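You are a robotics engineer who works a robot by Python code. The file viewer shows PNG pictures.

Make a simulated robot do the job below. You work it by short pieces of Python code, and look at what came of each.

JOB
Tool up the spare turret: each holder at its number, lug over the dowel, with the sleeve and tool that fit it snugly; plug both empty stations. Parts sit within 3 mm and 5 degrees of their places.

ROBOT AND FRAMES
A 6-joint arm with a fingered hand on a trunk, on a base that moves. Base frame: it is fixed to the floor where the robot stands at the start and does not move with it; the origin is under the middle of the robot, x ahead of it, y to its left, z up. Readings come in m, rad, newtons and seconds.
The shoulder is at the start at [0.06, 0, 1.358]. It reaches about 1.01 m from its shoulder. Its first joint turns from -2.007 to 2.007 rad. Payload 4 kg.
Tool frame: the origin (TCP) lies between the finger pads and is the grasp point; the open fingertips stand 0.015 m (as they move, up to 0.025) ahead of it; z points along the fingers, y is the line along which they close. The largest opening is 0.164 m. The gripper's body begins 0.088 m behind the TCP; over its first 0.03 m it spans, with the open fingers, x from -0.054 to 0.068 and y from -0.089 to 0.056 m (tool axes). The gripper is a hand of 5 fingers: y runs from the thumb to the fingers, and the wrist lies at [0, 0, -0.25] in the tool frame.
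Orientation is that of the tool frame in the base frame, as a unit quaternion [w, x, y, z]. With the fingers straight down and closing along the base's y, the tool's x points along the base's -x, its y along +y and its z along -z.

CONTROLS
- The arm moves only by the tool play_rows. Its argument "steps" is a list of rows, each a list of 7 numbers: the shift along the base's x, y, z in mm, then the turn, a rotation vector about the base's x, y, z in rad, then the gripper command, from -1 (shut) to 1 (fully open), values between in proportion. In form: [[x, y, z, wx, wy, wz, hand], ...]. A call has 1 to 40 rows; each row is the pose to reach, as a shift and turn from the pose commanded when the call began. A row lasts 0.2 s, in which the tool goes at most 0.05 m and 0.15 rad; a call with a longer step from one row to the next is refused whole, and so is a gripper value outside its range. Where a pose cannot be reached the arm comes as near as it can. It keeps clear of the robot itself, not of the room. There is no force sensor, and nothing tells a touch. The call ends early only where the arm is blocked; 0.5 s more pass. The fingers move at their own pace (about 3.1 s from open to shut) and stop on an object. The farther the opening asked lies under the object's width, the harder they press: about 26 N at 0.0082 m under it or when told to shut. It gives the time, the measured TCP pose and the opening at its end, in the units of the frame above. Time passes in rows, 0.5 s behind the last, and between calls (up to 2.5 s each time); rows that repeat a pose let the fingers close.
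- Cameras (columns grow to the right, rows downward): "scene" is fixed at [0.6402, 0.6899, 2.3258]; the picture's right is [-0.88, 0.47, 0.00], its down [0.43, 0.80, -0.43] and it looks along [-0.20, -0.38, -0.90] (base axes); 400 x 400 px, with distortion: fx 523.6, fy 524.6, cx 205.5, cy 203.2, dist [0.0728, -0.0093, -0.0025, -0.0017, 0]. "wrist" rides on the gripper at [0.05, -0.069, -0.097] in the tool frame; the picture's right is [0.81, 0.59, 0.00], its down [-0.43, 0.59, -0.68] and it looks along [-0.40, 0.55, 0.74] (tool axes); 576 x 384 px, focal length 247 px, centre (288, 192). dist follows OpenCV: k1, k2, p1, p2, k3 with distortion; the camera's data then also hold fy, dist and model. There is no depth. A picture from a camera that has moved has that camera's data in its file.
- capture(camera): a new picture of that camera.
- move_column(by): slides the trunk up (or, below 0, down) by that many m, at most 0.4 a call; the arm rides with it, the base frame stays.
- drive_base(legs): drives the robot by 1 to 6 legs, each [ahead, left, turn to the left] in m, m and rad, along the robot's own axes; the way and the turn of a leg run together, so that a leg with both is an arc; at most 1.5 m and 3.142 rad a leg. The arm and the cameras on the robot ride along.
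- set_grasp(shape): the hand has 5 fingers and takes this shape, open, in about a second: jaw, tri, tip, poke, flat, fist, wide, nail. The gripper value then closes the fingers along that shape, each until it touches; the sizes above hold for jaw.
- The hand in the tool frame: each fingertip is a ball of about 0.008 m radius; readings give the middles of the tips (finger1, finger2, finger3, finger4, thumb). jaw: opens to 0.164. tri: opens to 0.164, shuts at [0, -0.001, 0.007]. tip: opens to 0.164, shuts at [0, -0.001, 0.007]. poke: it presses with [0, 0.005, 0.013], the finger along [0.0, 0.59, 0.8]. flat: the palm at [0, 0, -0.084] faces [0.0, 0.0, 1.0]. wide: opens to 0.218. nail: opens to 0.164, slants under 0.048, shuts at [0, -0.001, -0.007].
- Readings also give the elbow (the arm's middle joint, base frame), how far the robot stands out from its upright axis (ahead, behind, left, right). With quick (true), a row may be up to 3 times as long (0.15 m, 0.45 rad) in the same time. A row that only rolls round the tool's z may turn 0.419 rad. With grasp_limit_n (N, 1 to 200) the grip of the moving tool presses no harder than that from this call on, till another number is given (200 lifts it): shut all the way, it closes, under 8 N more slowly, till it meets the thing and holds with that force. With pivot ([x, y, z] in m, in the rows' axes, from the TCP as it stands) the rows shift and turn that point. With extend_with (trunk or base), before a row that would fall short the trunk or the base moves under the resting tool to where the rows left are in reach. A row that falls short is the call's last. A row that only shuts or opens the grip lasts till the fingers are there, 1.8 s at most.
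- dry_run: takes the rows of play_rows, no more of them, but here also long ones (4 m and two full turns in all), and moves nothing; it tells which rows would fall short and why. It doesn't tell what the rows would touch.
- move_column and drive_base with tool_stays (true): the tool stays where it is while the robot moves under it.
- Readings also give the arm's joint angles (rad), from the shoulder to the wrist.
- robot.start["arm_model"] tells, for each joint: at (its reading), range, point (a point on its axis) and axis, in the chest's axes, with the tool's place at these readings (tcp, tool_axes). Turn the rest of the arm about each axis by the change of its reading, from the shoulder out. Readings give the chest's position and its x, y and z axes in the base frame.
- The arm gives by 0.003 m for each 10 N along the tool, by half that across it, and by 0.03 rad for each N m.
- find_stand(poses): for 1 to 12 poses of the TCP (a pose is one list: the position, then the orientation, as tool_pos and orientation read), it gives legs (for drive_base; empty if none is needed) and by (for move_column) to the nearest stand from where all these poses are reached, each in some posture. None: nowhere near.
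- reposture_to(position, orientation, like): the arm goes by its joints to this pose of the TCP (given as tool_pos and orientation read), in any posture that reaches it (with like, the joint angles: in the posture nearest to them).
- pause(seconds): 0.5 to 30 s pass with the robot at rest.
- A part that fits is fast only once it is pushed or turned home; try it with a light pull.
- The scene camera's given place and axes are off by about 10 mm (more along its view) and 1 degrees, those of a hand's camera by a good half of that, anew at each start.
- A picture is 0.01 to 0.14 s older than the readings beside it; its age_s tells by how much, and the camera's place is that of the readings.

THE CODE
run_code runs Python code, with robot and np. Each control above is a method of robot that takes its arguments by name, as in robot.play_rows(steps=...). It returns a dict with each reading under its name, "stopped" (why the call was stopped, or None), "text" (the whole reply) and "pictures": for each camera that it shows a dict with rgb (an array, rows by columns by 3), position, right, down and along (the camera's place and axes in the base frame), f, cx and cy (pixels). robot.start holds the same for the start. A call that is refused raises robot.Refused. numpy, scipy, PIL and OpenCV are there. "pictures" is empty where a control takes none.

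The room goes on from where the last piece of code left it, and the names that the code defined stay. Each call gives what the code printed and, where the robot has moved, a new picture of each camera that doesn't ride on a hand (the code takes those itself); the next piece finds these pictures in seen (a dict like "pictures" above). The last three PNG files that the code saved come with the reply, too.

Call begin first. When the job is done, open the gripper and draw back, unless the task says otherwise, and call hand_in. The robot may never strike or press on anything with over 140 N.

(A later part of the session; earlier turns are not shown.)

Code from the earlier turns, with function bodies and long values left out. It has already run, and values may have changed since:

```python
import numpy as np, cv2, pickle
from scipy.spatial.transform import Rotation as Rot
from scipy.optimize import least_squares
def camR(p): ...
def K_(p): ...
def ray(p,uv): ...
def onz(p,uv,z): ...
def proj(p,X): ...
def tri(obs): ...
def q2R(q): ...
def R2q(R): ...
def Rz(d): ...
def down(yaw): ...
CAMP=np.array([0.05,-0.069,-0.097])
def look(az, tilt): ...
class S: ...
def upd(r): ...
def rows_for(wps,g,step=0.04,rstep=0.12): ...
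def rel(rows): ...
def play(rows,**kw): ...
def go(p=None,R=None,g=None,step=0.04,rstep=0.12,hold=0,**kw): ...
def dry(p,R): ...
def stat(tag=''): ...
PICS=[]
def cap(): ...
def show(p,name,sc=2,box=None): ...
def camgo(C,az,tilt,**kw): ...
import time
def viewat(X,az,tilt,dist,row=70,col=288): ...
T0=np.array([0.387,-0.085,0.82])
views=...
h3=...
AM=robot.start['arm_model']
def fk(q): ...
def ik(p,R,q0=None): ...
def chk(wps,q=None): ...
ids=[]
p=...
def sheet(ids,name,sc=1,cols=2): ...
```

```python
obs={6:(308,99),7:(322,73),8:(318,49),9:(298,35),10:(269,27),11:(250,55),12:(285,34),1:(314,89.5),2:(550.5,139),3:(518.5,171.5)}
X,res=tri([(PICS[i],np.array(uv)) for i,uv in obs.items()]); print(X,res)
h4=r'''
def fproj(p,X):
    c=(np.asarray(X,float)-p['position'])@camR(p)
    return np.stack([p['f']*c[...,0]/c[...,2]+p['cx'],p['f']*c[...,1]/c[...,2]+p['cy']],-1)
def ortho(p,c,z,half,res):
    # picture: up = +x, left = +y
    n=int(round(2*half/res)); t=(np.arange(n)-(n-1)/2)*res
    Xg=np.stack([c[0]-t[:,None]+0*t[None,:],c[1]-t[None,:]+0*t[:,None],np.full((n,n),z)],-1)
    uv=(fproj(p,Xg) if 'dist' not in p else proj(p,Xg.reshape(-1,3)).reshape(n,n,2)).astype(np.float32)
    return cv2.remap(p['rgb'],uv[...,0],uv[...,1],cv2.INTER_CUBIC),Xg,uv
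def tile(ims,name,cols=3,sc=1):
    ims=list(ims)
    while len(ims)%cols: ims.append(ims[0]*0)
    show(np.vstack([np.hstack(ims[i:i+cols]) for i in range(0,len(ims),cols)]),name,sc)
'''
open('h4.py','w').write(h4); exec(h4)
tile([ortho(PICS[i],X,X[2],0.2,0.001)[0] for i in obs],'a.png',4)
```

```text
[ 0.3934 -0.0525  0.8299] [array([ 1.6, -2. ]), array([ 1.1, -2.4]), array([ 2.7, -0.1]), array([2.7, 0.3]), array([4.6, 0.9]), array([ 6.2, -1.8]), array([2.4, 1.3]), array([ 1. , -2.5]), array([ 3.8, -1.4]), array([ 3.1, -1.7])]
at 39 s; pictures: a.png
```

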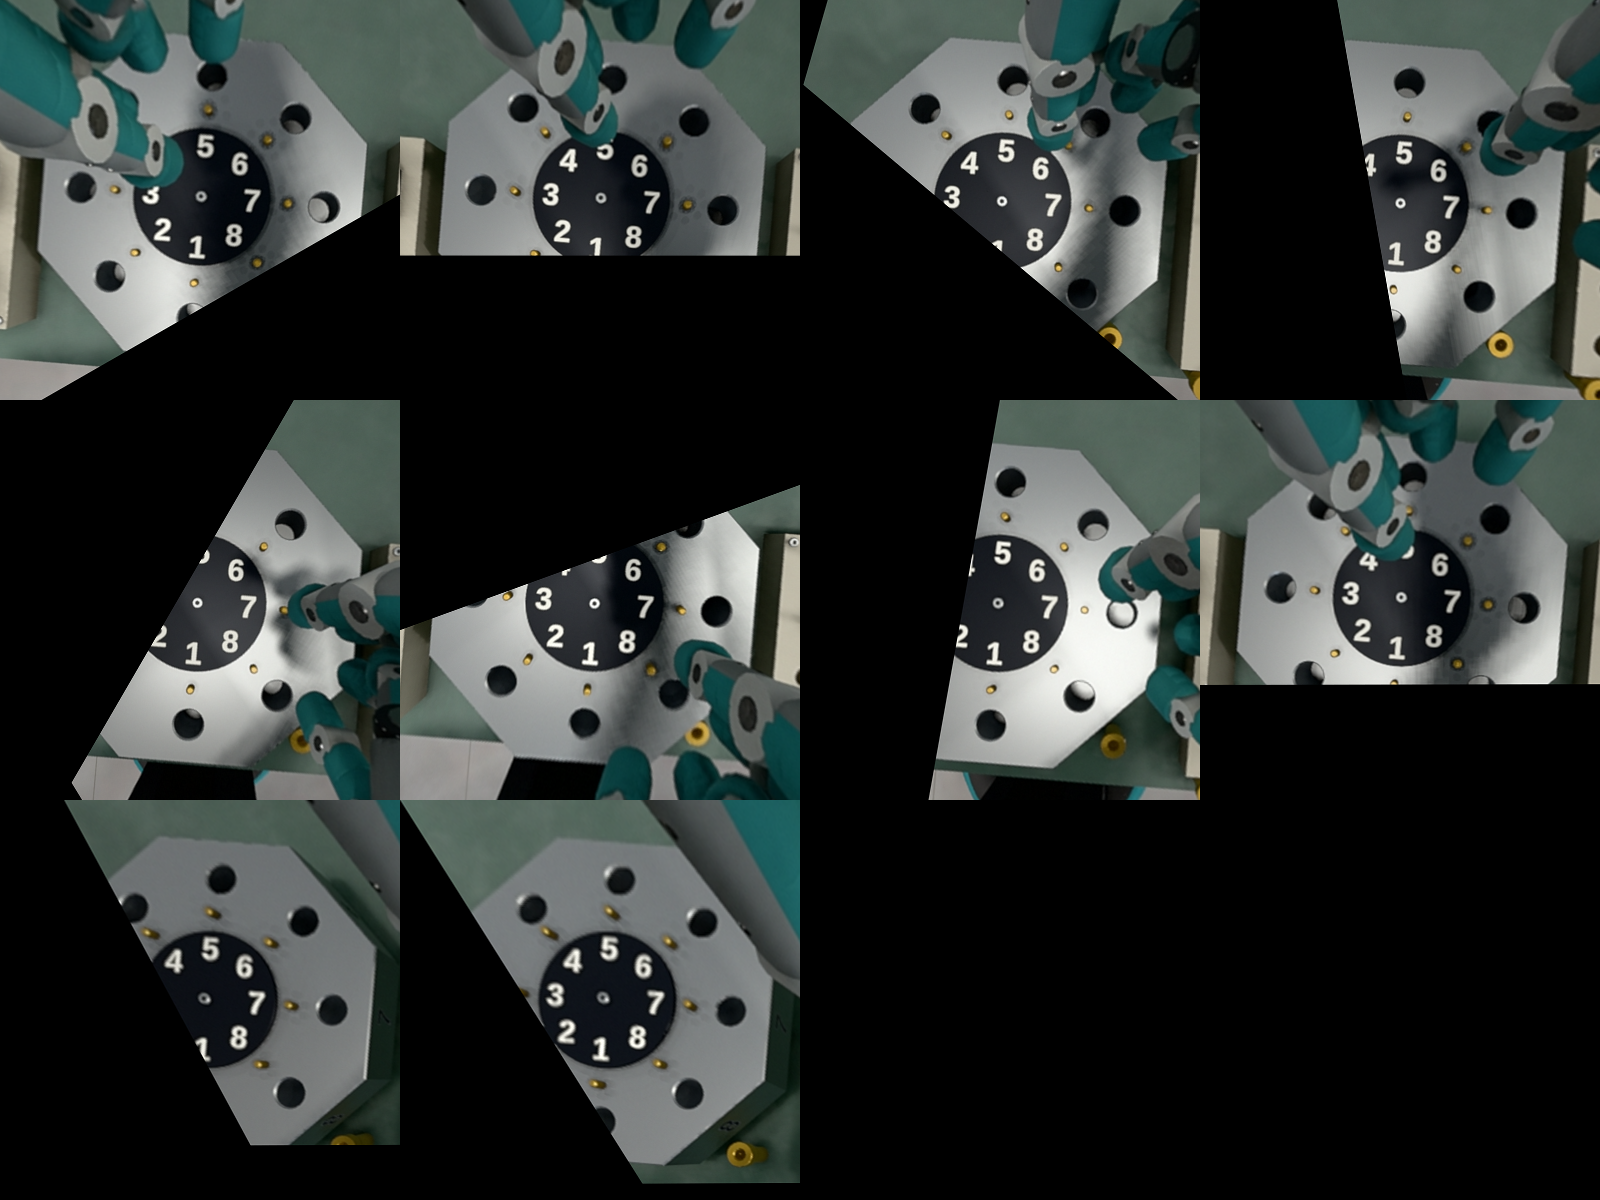

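```python
from scipy import ndimage as ndi
# hand mask for flat shape
st=np.stack([PICS[i]['rgb'].astype(float) for i in range(len(PICS))])
mask=np.zeros((384,576),np.uint8)
poly=np.array([(10,384),(45,325),(120,298),(168,272),(168,250),(192,232),(210,196),(232,170),(255,170),(267,190),(285,185),(305,190),(307,170),(298,140),(305,122),(325,115),(345,122),(356,145),(370,162),(402,188),(415,218),(475,315),(505,345),(520,384)])
cv2.fillPoly(mask,[poly],1); MFLAT=cv2.dilate(mask,np.ones((3,3)))>0
im=PICS[1]['rgb'].copy(); im[MFLAT]//=3; show(im,'b.png',1)
Xc=X.copy()
num={}  # (pic,label)->uv
for i in obs:
    p=PICS[i]; c=onz(p,obs[i],Xc[2])
    o,Xg,uv=ortho(p,c,Xc[2],0.07,0.00025)
    g=(o.astype(float)/255).mean(2)**2.2
    bad=(uv[...,0]<2)|(uv[...,0]>573)|(uv[...,1]<2)|(uv[...,1]>381)
    bad|=cv2.remap(MFLAT.astype(np.uint8),uv[...,0],uv[...,1],cv2.INTER_NEAREST)>0
    for k in range(0,9):
        if k==0: q=c[:2];rad=0.010
        else:
            a=np.radians(175.5-(k-1)*45); q=c[:2]+0.051*np.array([np.cos(a),np.sin(a)]);rad=0.0145
        for it in range(4):
            m=(np.linalg.norm(Xg[...,:2]-q,axis=-1)<rad)&(np.linalg.norm(Xg[...,:2]-c[:2],axis=-1)<0.0655)
            lo=np.percentile(g[m],20);hi=np.percentile(g[m],98)
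            w=np.clip((g-lo)/(hi-lo+1e-9)-0.1,0,None)*m
            if w.sum()==0: break
            q=(Xg[...,:2]*w[...,None]).sum((0,1))/w.sum()
        if (bad&m).any(): continue
        num[(i,k)]=fproj(p,np.r_[q,Xc[2]])
print(len(num))
def corr(p,m,e=None):
    R=camR(p); q=dict(p); pos=p['position']+R@m[:3]; R=R@Rot.from_rotvec(m[3:6]).as_matrix()
    if e is not None: pos=pos+e[:3]; R=Rot.from_rotvec(e[3:]).as_matrix()@R
    q['position']=pos;q['right'],q['down'],q['along']=R.T; return q
def f(x):
    m=x[:6];z=x[6];P=x[7:].reshape(9,2)
    cs={i:corr(PICS[i],m) for i in obs}
    return np.concatenate([fproj(cs[i],np.r_[P[k],z])-uv for (i,k),uv in num.items()])
x0=np.r_[np.zeros(6),Xc[2],np.tile(Xc[:2],9)]
s=least_squares(f,x0); print(s.x[:7],np.degrees(s.x[3:6]),s.x[7:].reshape(9,2),s.fun.std())
print(np.sqrt(np.diag(np.linalg.inv(s.jac.T@s.jac)))[:9]*s.fun.std())
rr=s.fun.reshape(-1,2)
for i in obs: 
    sel=[j for j,(a,k) in enumerate(num) if a==i]; print(i,len(sel),rr[sel].mean(0),rr[sel].std(0))
M0=s.x[:6].copy(); NUMP=s.x[7:].reshape(9,2); ZD=s.x[6]
```

```text
63
[ 0.0015 -0.0005 -0.0021  0.0006  0.0074  0.0025  0.8302] [0.0318 0.4263 0.1441] [[ 0.3936 -0.0503]
 [ 0.3422 -0.0461]
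 [ 0.3601 -0.0114]
 [ 0.3976  0.    ]
 [ 0.4319 -0.0188]
 [ 0.4445 -0.0546]
 [ 0.4264 -0.0885]
 [ 0.3919 -0.1014]
 [ 0.3549 -0.0832]] 0.4339934170773322
[0.0005 0.0008 0.0006 0.0023 0.0015 0.0009 0.0004 0.0002 0.0002]
6 7 [0.3994 0.5911] [0.1389 0.1296]
7 6 [-0.3678  0.3973] [0.3082 0.1244]
8 5 [ 0.5353 -0.1997] [0.1703 0.1614]
9 5 [0.2188 0.0323] [0.1519 0.3212]
10 5 [-0.5162  0.1883] [0.1124 0.1429]
11 7 [ 0.5637 -0.4206] [0.1665 0.2127]
12 6 [-0.5971  0.1777] [0.1002 0.1381]
1 7 [-0.3518 -0.6634] [0.1776 0.1221]
2 6 [0.1053 0.307 ] [0.2052 0.1657]
3 9 [-0.0297 -0.21  ] [0.2218 0.2082]
at 39 s; pictures: b.png
```

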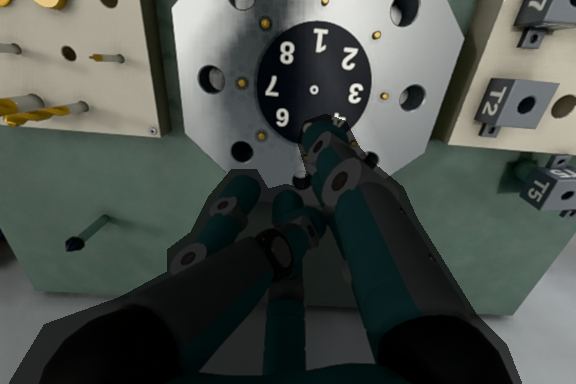

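```python
def survey(lst,zmin=0.93):
    ids=[]
    for X,az,tilt,dist,row in lst:
        P,R=viewat(X,az,tilt,dist,row)
        if P[2]<zmin: print('too low',P); continue
        c=chk([(P,R)])
        if c[1]>0.04 and c[2]<1e-3:
            go(P,R,hold=2); ids.append(cap()['id'])
        else: print('skip',X,az,c)
    print(ids); return ids
go([0.40,0.0,1.04],look(-40,15))
ids=survey([((0.32,0.21,0.86),0,15,0.2,65),((0.32,0.33,0.86),0,15,0.2,65),((0.32,0.39,0.86),20,15,0.2,65),((0.42,0.21,0.86),0,20,0.2,65),((0.53,0.33,0.86),0,15,0.2,65),((0.53,0.40,0.86),20,15,0.2,65)])
sheet(ids,'a.png',1,3)
```

```text
[13, 14, 15, 16, 17, 18]
at 51 s; pictures: scene, a.png
```

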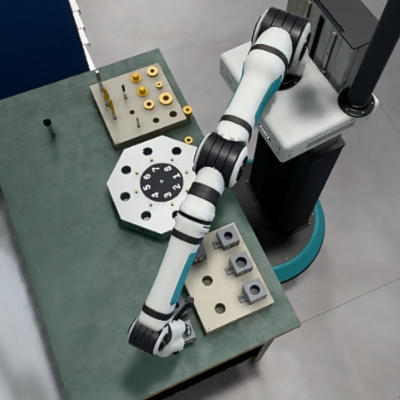

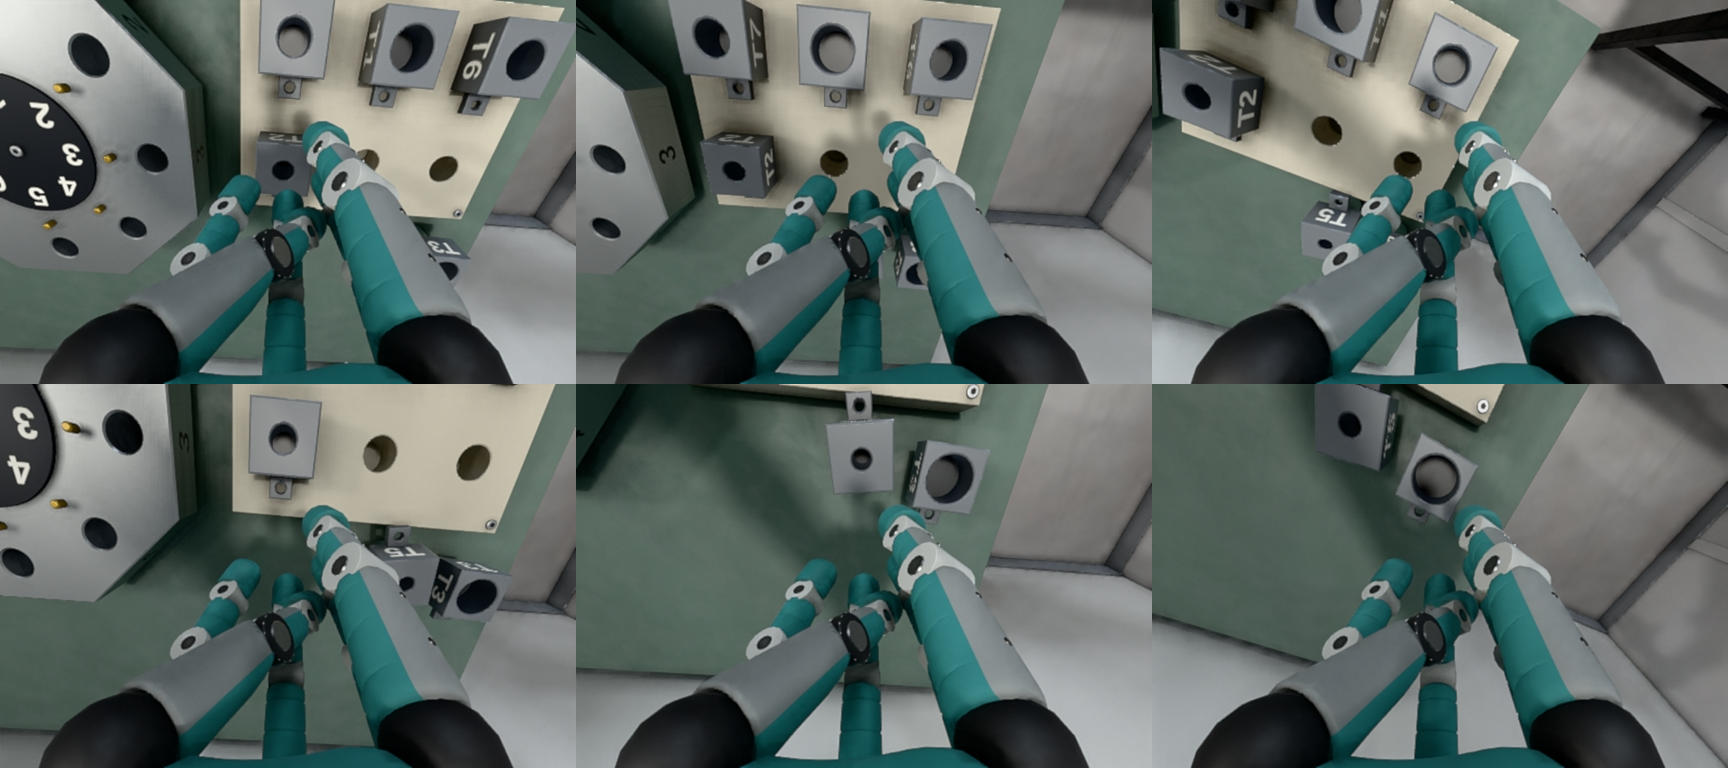

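```python
ids=survey([((0.53,0.36,0.86),-70,10,0.22,65),((0.53,0.33,0.82),-60,-25,0.26,90),((0.53,0.33,0.82),-130,-25,0.26,90),((0.37,0.33,0.86),-120,5,0.25,65),((0.35,0.22,0.86),-120,5,0.23,65),((0.52,0.30,0.82),80,-25,0.28,90)],zmin=0.92)
sheet(ids,'a.png',1,3)
```

```text
skip (0.53, 0.33, 0.82) -130 (array([-0.67,  1.64,  0.  ,  0.32, -0.08,  1.61,  2.33]), np.float64(-0.2), np.float64(0.0))
skip (0.52, 0.3, 0.82) 80 (array([-0.27,  0.83,  0.  ,  2.01,  1.33,  0.4 ,  3.26]), np.float64(-0.26), np.float64(0.0))
[19, 20, 21, 22]
at 62 s; pictures: scene, a.png
```

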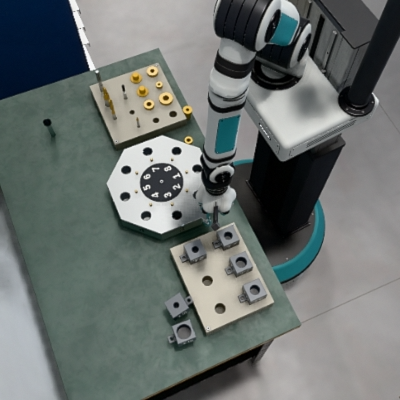

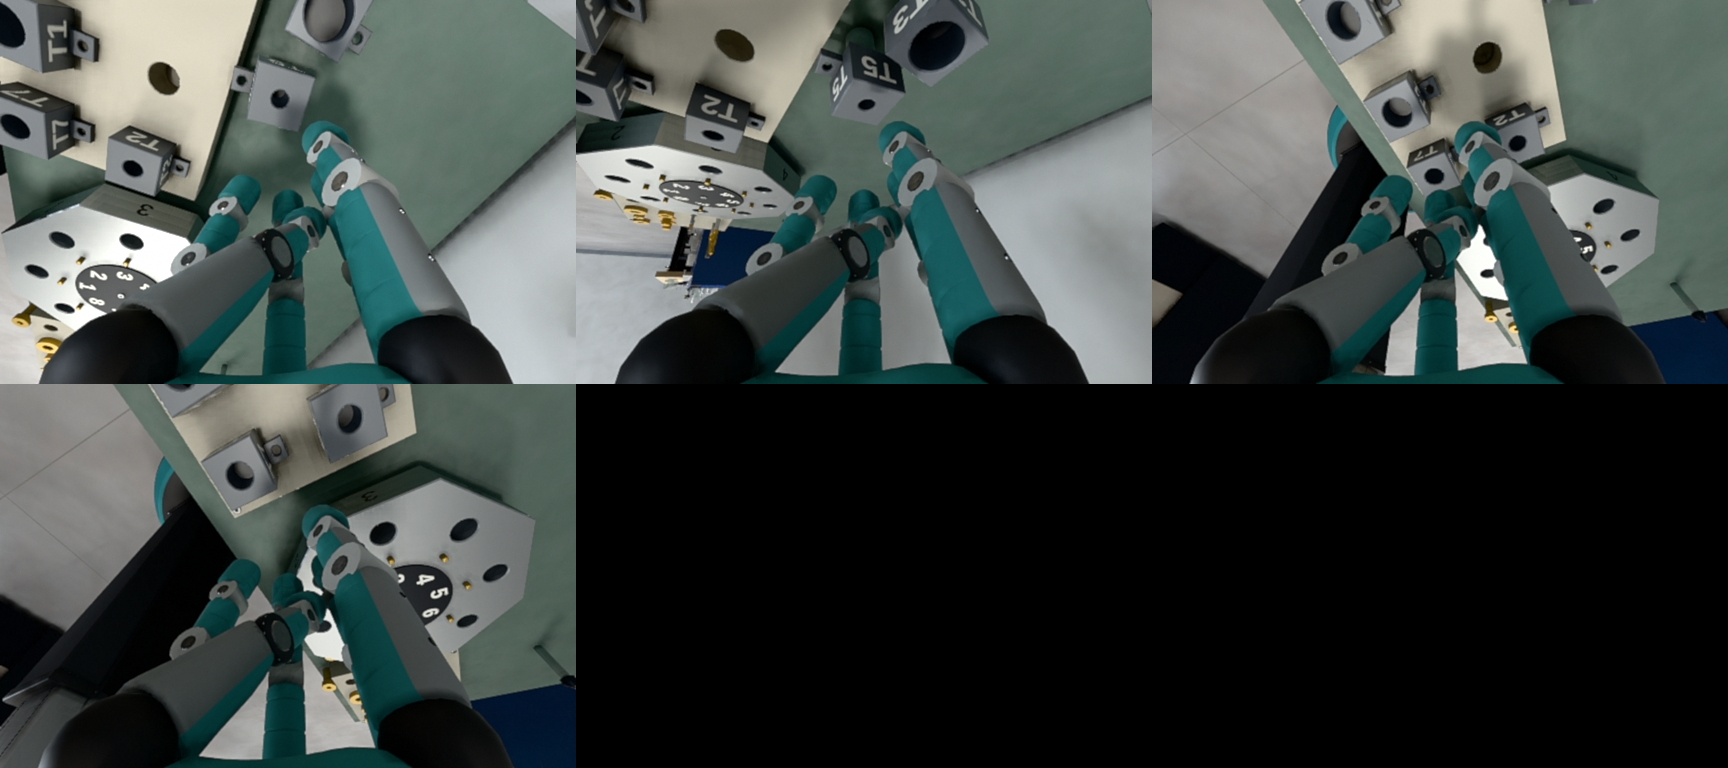

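```python
def C_(i): return corr(PICS[i],M0)
def t2(d,sc=2):
    X,res=tri([(C_(i),np.array(uv)/sc-(0.5-0.5/sc)) for i,uv in d.items()]); return X,np.abs(np.array(res)).max()
for nm,d in dict(reamer_top={2:(406,330),3:(365,411),5:(298,120)},reamer_base={2:(447,282),3:(412,336),5:(378,104)},
  bigdrill_top={2:(521,328),4:(724,258),5:(402,241)},bigdrill_base={2:(533,290),4:(698,220),5:(436,206),3:(495,342)},
  drill_top={1:(18,240),4:(843,156),5:(458,354)},drill_base={1:(167,214),3:(578,348),4:(767,134),5:(486,289)},
  black_top={2:(530,214),3:(480,296),4:(632,181),5:(511,181)},black_base={2:(538,199),3:(496,261),4:(622,162),5:(523,160)},
  cen_top={1:(182,115),2:(741,227),5:(606,360)},cen_base={1:(242,117),2:(720,215),5:(602,327)},
  cs_top={1:(138,492),4:(948,390),5:(176,376)},cs_base={1:(213,437),4:(887,338),5:(246,326)},
  empty_tool={1:(137,106),2:(629,206),3:(585,266),4:(688,62),5:(565,250)},
  sA={3:(374,27),4:(386,128)},sB={3:(493,38),4:(434,18),5:(722,58)},sC={3:(609,50),5:(751,168)},sD={2:(646,101),3:(597,173),5:(654,213)},
  sE={3:(926,70),5:(814,384)},plug1={2:(430,78),3:(380,154),4:(479,193)},plug2={2:(540,90),3:(489,165),4:(534,97),5:(617,116)},
  h1={3:(716,62),5:(768,254)},h2={2:(741,111),3:(693,179)}).items():
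    print(nm,*t2(d))
print(tri([(C_(5),np.array([850,232])/2),(C_(9),np.array([134,558-384])),(C_(8),np.array([1175-1152,36])),(C_(12),np.array([172,1005-768]))]))
```

```text
reamer_top [ 0.4099 -0.4942  0.8908] 1.3
reamer_base [ 0.4095 -0.4936  0.7917] 0.8
bigdrill_top [ 0.4108 -0.4312  0.88  ] 1.1
bigdrill_base [ 0.4159 -0.4302  0.7907] 0.7
drill_top [ 0.4199 -0.3675  0.8926] 1.2
drill_base [ 0.4213 -0.3661  0.7905] 0.9
black_top [ 0.3516 -0.4252  0.8553] 0.6
black_base [ 0.3514 -0.4248  0.7899] 0.8
cen_top [ 0.3612 -0.2979  0.8428] 1.1
cen_base [ 0.3616 -0.2965  0.7897] 0.7
cs_top [ 0.6277 -0.4325  0.8382] 0.8
cs_base [ 0.6328 -0.4309  0.7503] 0.9
empty_tool [ 0.3559 -0.3613  0.7892] 1.1
sA [ 0.2183 -0.4786  0.8   ] 0.9
sB [ 0.223  -0.4145  0.7973] 0.7
sC [ 0.2278 -0.3494  0.7949] 0.4
sD [ 0.2924 -0.3547  0.795 ] 0.7
sE [ 0.2363 -0.1645  0.7924] 0.3
plug1 [ 0.2811 -0.4853  0.806 ] 0.8
plug2 [ 0.2873 -0.4201  0.8087] 1.3
h1 [ 0.2333 -0.285   0.7838] 0.0
h2 [ 0.2968 -0.2919  0.7898] 0.4
(array([ 0.1818, -0.2765,  0.7945]), [array([0.1, 0.1]), array([-0.3,  0.2]), array([ 1. , -0.1]), array([0.1, 0.3])])
at 62 s; pictures: none, as the robot has not moved
```

```python
go([0.36,0.0,1.0],look(-80,10))
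ids=survey([((0.236,-0.165,0.795),-100,15,0.19,70),((0.20,-0.28,0.795),-90,15,0.19,70),((0.245,-0.355,0.795),-90,15,0.19,70),((0.24,-0.42,0.795),-90,15,0.19,70),((0.24,-0.48,0.795),-90,15,0.19,70),
 ((0.222,-0.45,0.795),-30,10,0.19,60),((0.25,-0.35,0.795),-20,5,0.19,60),((0.20,-0.23,0.795),-20,10,0.2,60)],zmin=0.865)
sheet(ids,'a.png',1,3)
```

```text
[23, 24, 25, 26, 27, 28, 29, 30]
at 76 s; pictures: scene, a.png
```

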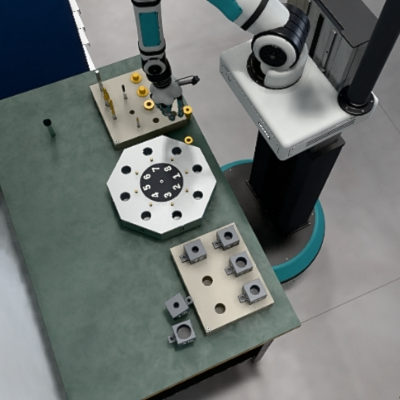

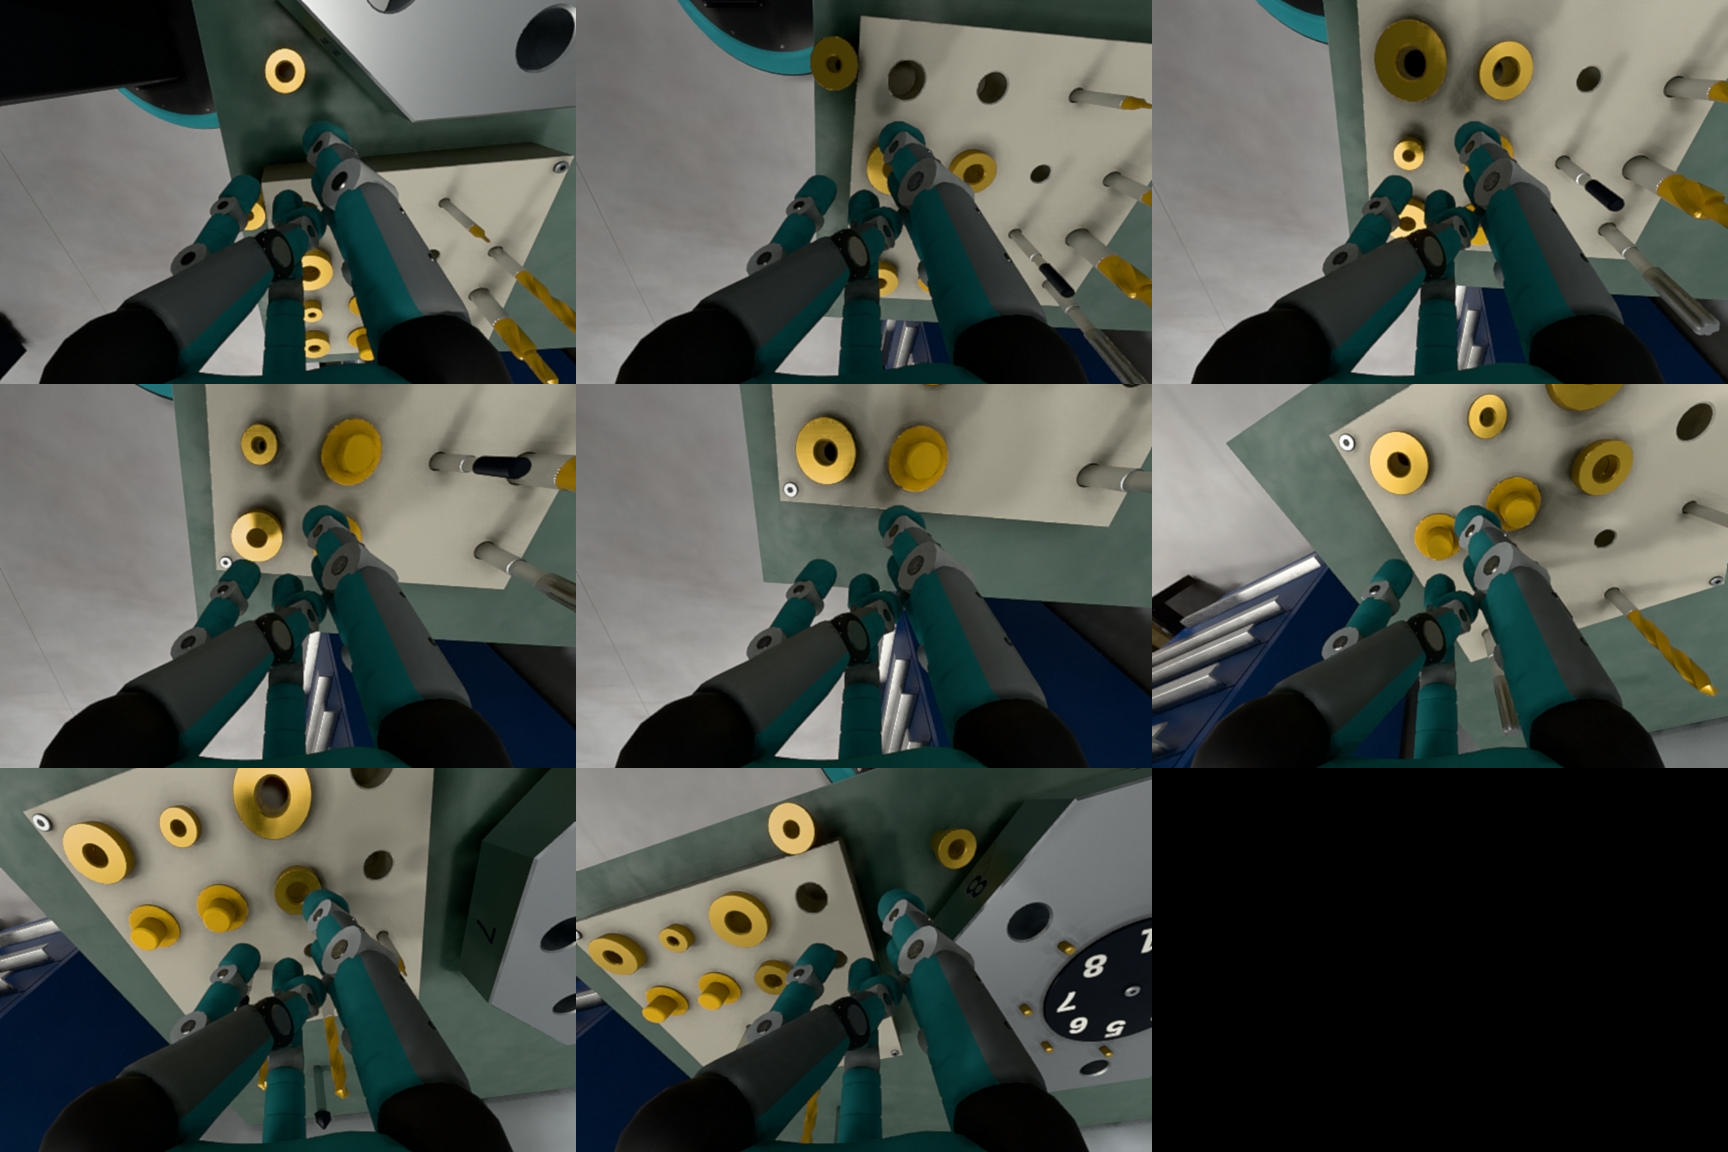

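```python
def orthog(p,c,z,half,res,grid=0.01):
    o=ortho(p,c,z,half,res)[0].copy(); n=o.shape[0]
    k=int(half/grid)
    for i in range(-k,k+1):
        t=int(round((n-1)/2+i*grid/res))
        L=12 if i==0 else 5
        if 0<=t<n:
            o[t,:L]=(255,0,0);o[t,-L:]=(255,0,0);o[:L,t]=(255,0,0);o[-L:,t]=(255,0,0)
    cv2.drawMarker(o,(n//2,n//2),(255,0,0),cv2.MARKER_CROSS,8,1)
    return o
SL=dict(A=(0.2183,-0.4786),B=(0.223,-0.4145),C=(0.2278,-0.3494),D=(0.2924,-0.3547),E=(0.2363,-0.1645),F=(0.1818,-0.2765))
pl=dict(A=(27,29,28),B=(26,29,28),C=(25,30,29),D=(25,28,24),E=(23,30,9),F=(24,30,8))
tile([orthog(C_(pl[k][j]),SL[k],0.7955,0.03,0.0002) for j in range(3) for k in SL],'a.png',6)
for nm,d in dict(T7={13:(293,38),14:(711-576,37),22:(239,475-384)},T1={13:(412,48),14:(833-576,49),21:(1343-1152,20)},T6={13:(525,59),14:(948-576,61),15:(1450-1152,64)},T2={16:(283,438-384),15:(1196-1152,96),19:(132,168),22:(349,418-384)},
   T5={17:(862-576,459-384),18:(1349-1152,424-384),19:(280,98),20:(866-576,104)},T3={17:(950-576,478-384),18:(1437-1152,478-384),20:(937-576,48)}).items():
    print(nm,*t2(d,1))
```

```text
T7 [0.3005 0.2171 0.8407] 2.3
T1 [0.3084 0.3438 0.819 ] 58.4
T6 [0.3151 0.3992 0.8411] 0.4
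T2 [0.4099 0.2071 0.8393] 1.9
T5 [0.5364 0.3288 0.8352] 1.1
T3 [0.5512 0.4058 0.8347] 1.9
at 76 s; pictures: a.png
```

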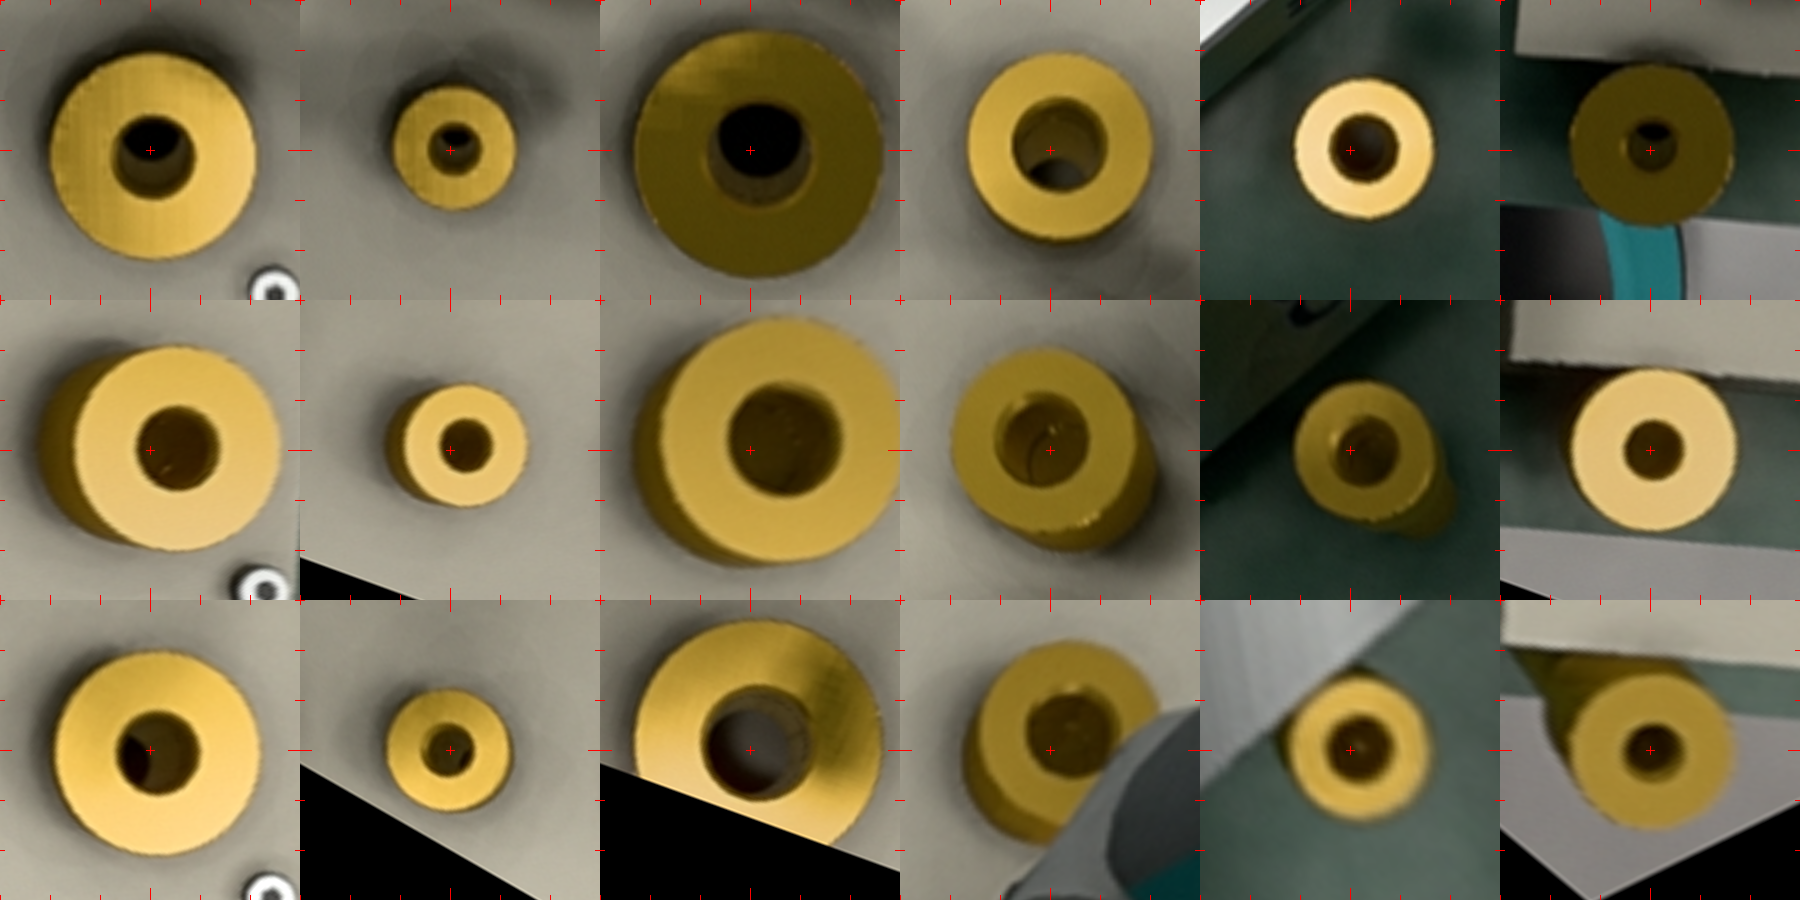

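```python
HD=dict(T7=(0.3005,0.2171),T1=(0.308,0.308),T6=(0.3151,0.3992),T2=(0.4099,0.2071),T5=(0.5364,0.3288),T3=(0.5512,0.4058))
pl=dict(T7=(13,22),T1=(14,13),T6=(15,14),T2=(16,22),T5=(17,19),T3=(18,17))
tile([orthog(C_(pl[k][j]),HD[k],0.840 if k not in('T5','T3') else 0.835,0.06,0.0004) for j in range(2) for k in HD],'a.png',6)
tile([orthog(C_(i),(0.36,0.30),0.79,0.2,0.0007,0.05) for i in (13,14,0)]+[orthog(C_(i),(0.32,-0.39),0.79,0.2,0.0007,0.05) for i in (3,5,4)],'b.png',3)
```

```text
at 76 s; pictures: a.png, b.png
```

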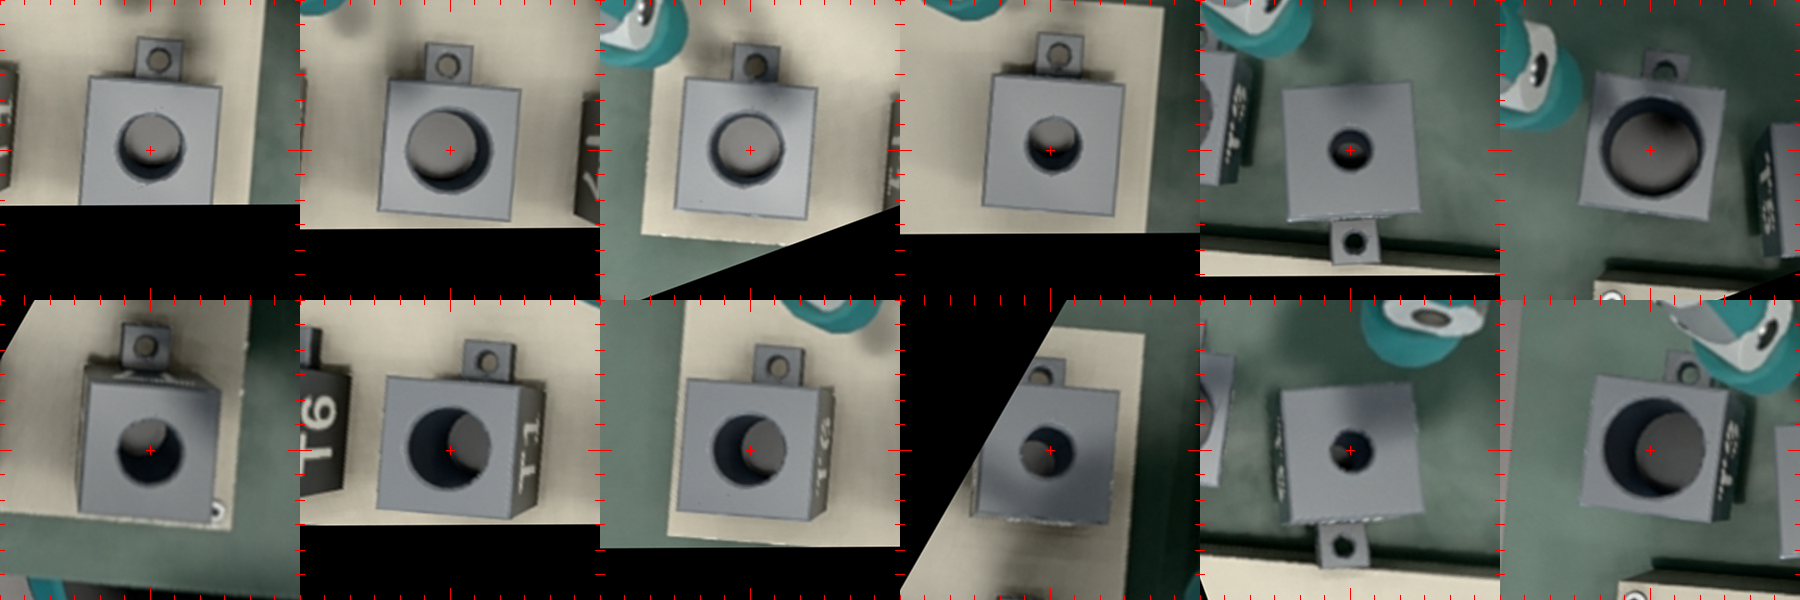

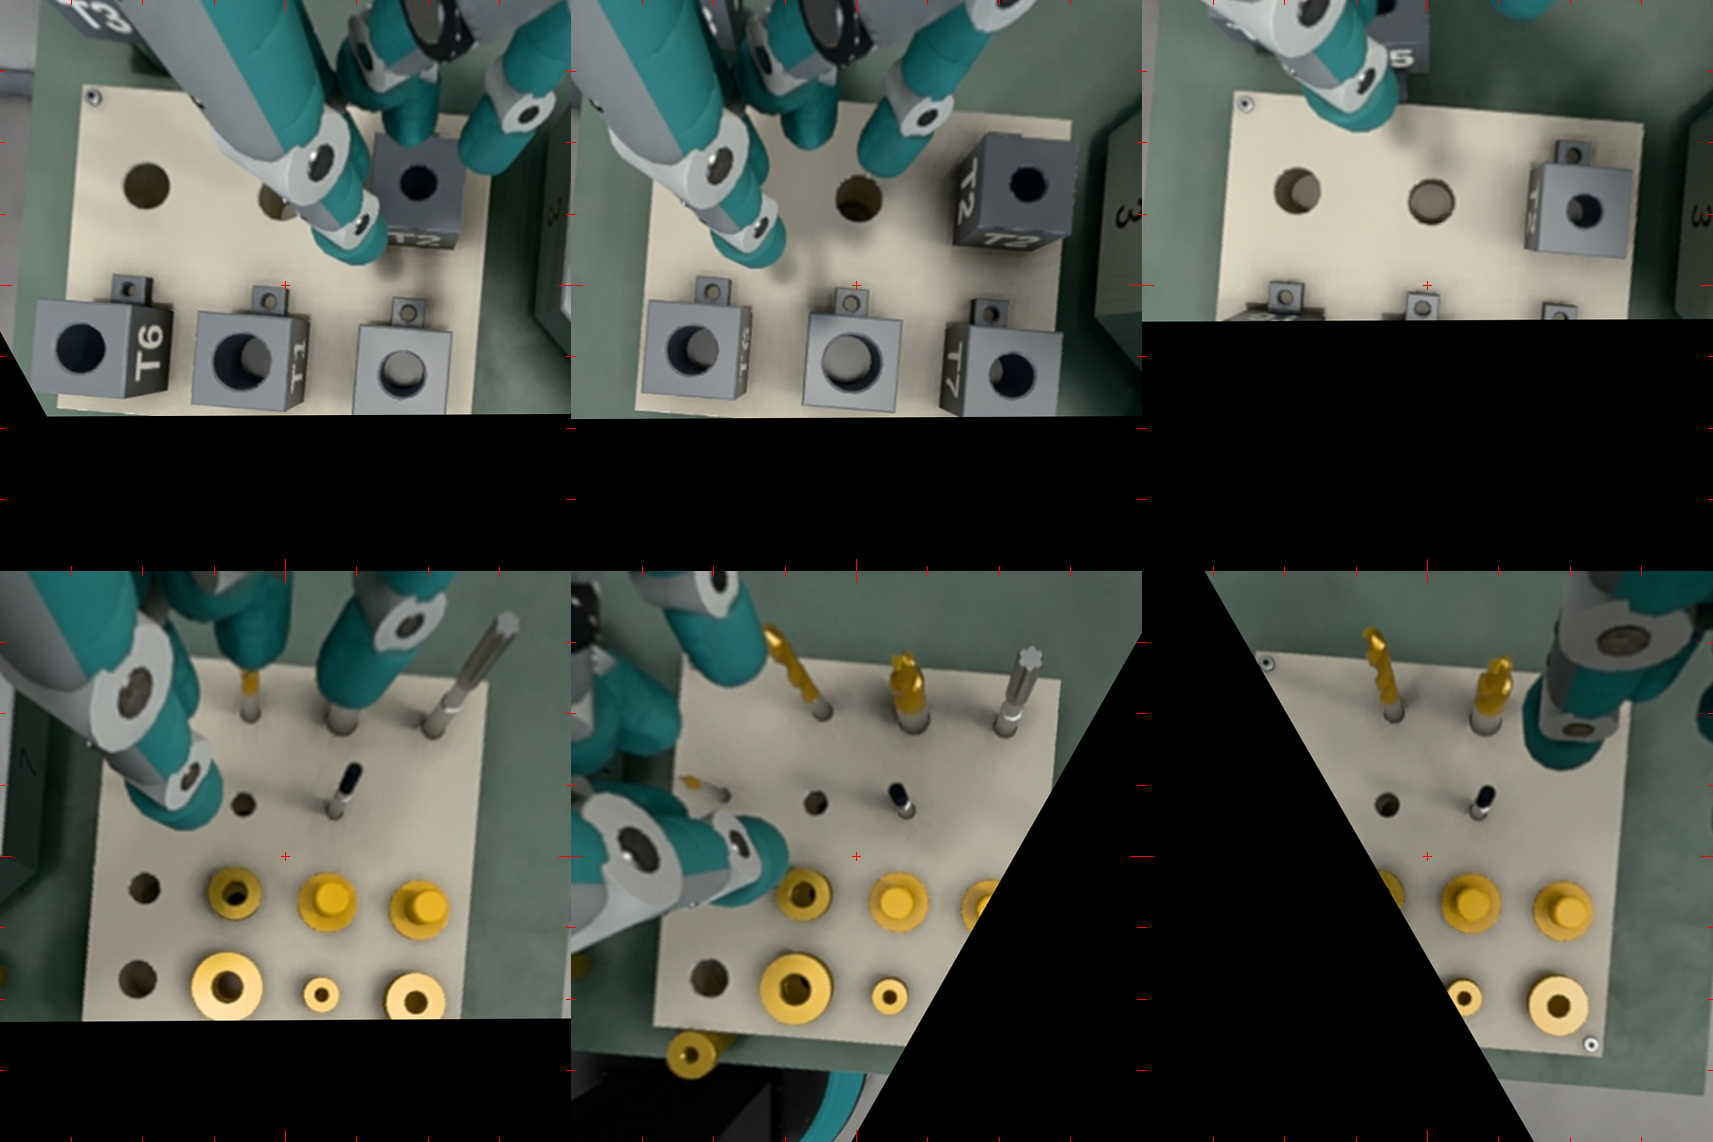

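```python
h5=r'''
from scipy import ndimage as ndi
from scipy.sparse import lil_matrix
def corr(p,m,e=None):
    R=camR(p); q=dict(p); pos=p['position']+R@m[:3]; R=R@Rot.from_rotvec(m[3:6]).as_matrix()
    if e is not None: pos=pos+e[:3]; R=Rot.from_rotvec(e[3:]).as_matrix()@R
    q['position']=pos;q['right'],q['down'],q['along']=R.T; q['R']=R
    if len(m)>6: q['f']=p['f']*(1+m[6])
    if len(m)>7: q['cx']=p['cx']+m[7]*250;q['cy']=p['cy']+m[8]*250
    return q
def fproj(p,X):
    c=(np.asarray(X,float)-p['position'])@(p['R'] if 'R' in p else camR(p))
    z=np.maximum(c[...,2],1e-3)
    return np.stack([p['f']*c[...,0]/z+p['cx'],p['f']*c[...,1]/z+p['cy']],-1)
def circ(x,y,z,r,n=32):
    a=np.arange(n)*2*np.pi/n
    return np.stack([x+r*np.cos(a),y+r*np.sin(a),np.full(n,z)],1),np.stack([-np.sin(a),np.cos(a),0*a],1)
def polyg(V,n=12,m=0.08):
    P=[];T=[]
    for i in range(len(V)):
        a=V[i];b=V[(i+1)%len(V)];t=np.linspace(m,1-m,n)[:,None]
        P.append(a+(b-a)*t);T.append(np.tile((b-a)/np.linalg.norm(b-a),(n,1)))
    return np.vstack(P),np.vstack(T)
def rectV(x,y,z,th,a,b):
    c,s=np.cos(th),np.sin(th)
    return np.array([[x+c*i*a-s*j*b,y+s*i*a+c*j*b,z] for i,j in((1,-1),(1,1),(-1,1),(-1,-1))])
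def edges(p,P,T,W=3.0,pol=0,thr=5,mask=None,chan=None):
    # normal n points to the right of T seen from above (outward for ccw curves). pol=+1: brighter outward
    uv=fproj(p,P); t=fproj(p,P+T*1e-4)-uv; t/=np.linalg.norm(t,axis=1,keepdims=True)+1e-12
    n=np.stack([-t[:,1],t[:,0]],1)
    s=np.arange(-W-1,W+1.01,0.25)
    im=p['rgb'].astype(np.float32)
    if chan is not None: im=(im@np.array(chan,np.float32))[...,None]
    acc=0
    for d in(-0.8,0,0.8):
        g=(uv[:,None]+s[None,:,None]*n[:,None]+d*t[:,None]).astype(np.float32)
        a=cv2.remap(im,g[...,0],g[...,1],cv2.INTER_CUBIC); acc=acc+a.reshape(len(uv),len(s),-1)/3
    D=ndi.gaussian_filter1d(acc,2,axis=1,order=1,mode='nearest')*4
    G=np.sqrt((D**2).mean(2))
    if pol: G=G*(np.sign(D.mean(2))==pol)
    k=G[:,4:-4].argmax(1)+4; i=np.arange(len(uv))
    a,b,c=G[i,k-1],G[i,k],G[i,k+1]
    ok=(b>thr)&(b>=a)&(b>=c)&(k>4)&(k<len(s)-5)
    off=s[k]+0.25*0.5*(a-c)/(a-2*b+c-1e-9)
    o=uv+off[:,None]*n
    H,Wd=p['rgb'].shape[:2]
    ins=(uv[:,0]>3)&(uv[:,0]<Wd-4)&(uv[:,1]>3)&(uv[:,1]<H-4); ok&=ins
    if mask is not None: ok&=~mask[np.clip(uv[:,1].round().astype(int),0,H-1),np.clip(uv[:,0].round().astype(int),0,Wd-1)]
    return ok,o,n,b
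def overlay(p,curves,sc=3,box=None,pts=None):
    im=p['rgb']; box=box or (0,0,im.shape[1],im.shape[0]); im=im[box[1]:box[3],box[0]:box[2]]
    im=cv2.resize(im,None,fx=sc,fy=sc,interpolation=cv2.INTER_CUBIC)
    for j,P in enumerate(curves):
        for u in fproj(p,P):
            if abs(u).max()<3000: cv2.circle(im,tuple(int(round(v)) for v in (u-box[:2]+0.5)*sc-0.5),1,(255,0,0),-1)
    if pts is not None:
        for u in pts: cv2.circle(im,tuple(int(round(v)) for v in (u-box[:2]+0.5)*sc-0.5),1,(0,255,0),-1)
    return im
'''
open('h5.py','w').write(h5); exec(h5)
G={}
G['tur']=np.array([0.3936,-0.0503,0.828,np.radians(175.5),0.160]) # x y z theta1 apothem
G['disc']=np.array([0.068,0.8302])
G['bore']=np.array([0.121,0.0155])
G['htray']=np.array([0.3855,0.3025,0.79,np.radians(-4.5),0.112,0.143])
G['stray']=np.array([0.322,-0.3875,0.79,np.radians(-4.5),0.131,0.133])
for k,v in HD.items(): G[k]=np.array([v[0],v[1],0.84 if k not in('T5','T3') else 0.835,np.radians(dict(T5=184,T3=-7.5).get(k,-4.5)),dict(T5=.009,T2=.011,T7=.013,T6=.015,T1=.017,T3=.021)[k]])
G['hw']=np.array([0.0265])
for k,v in dict(A=(0.2178,-0.4793,.802,.020,.0083),B=(0.2233,-0.4152,.802,.012,.0053),C=(0.2275,-0.351,.802,.024,.0112),D=(0.293,-0.3565,.802,.018,.0093),E=(0.2365,-0.167,.795,.014,.007),F=(0.1822,-0.277,.795,.016,.006)).items(): G['s'+k]=np.array(v)
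G['hh1']=np.array([0.4265,0.3915,0.016]);G['hh2']=np.array([0.419,0.298,0.016])
G['sh1']=np.array([0.2338,-0.2865,0.0135]);G['sh2']=np.array([0.2975,-0.292,0.0112]);G['sh3']=np.array([0.3565,-0.3615,0.0085])
G['num']=NUMP.ravel().copy()
def octV(G):
    x,y,z,th,a=G['tur']; an=th+np.pi/8+np.arange(8)*np.pi/4; R=a/np.cos(np.pi/8)
    return np.stack([x+R*np.cos(an),y+R*np.sin(an),np.full(8,z)],1)
def stn(G,k,r=None):
    x,y,z,th,a=G['tur']; an=th-(k-1)*np.pi/4; r=G['bore'][0] if r is None else r
    return np.array([x+r*np.cos(an),y+r*np.sin(an),z])
FE={}
FE['oct']=(lambda G:polyg(octV(G),10),['tur'],0)
FE['disc']=(lambda G:circ(*G['tur'][:2],G['disc'][1],G['disc'][0],48),['tur','disc'],1)
for k in range(1,9): FE[f'b{k}']=(lambda G,k=k:circ(*stn(G,k),G['bore'][1],20),['tur','bore'],1)
for t in('htray','stray'): FE[t]=(lambda G,t=t:polyg(rectV(*G[t]),20,0.03),[t],-1)
for k in HD:
    FE[k+'sq']=(lambda G,k=k:polyg(rectV(*G[k][:4],G['hw'][0],G['hw'][0]),7,0.12),[k,'hw'],0)
    FE[k+'b']=(lambda G,k=k:circ(*G[k][:3],G[k][4],20),[k],1)
for k in 'ABCDEF':
    FE['so'+k]=(lambda G,k='s'+k:circ(*G[k][:4],24),['s'+k],0)
    FE['si'+k]=(lambda G,k='s'+k:circ(*G[k][:3],G[k][4],16),['s'+k],1)
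for k in('hh1','hh2'): FE[k]=(lambda G,k=k:circ(*G[k][:2],G['htray'][2],G[k][2],20),[k,'htray'],1)
for k in('sh1','sh2','sh3'): FE[k]=(lambda G,k=k:circ(*G[k][:2],G['stray'][2],G[k][2],16),[k,'stray'],1)
tile([overlay(C_(i),[f[0](G)[0] for f in FE.values()],1.5 if 0 else 2,(0,0,576,260)) for i in (1,13,24,5)],'a.png',1)
```

```text
at 76 s; pictures: none, as the robot has not moved
```

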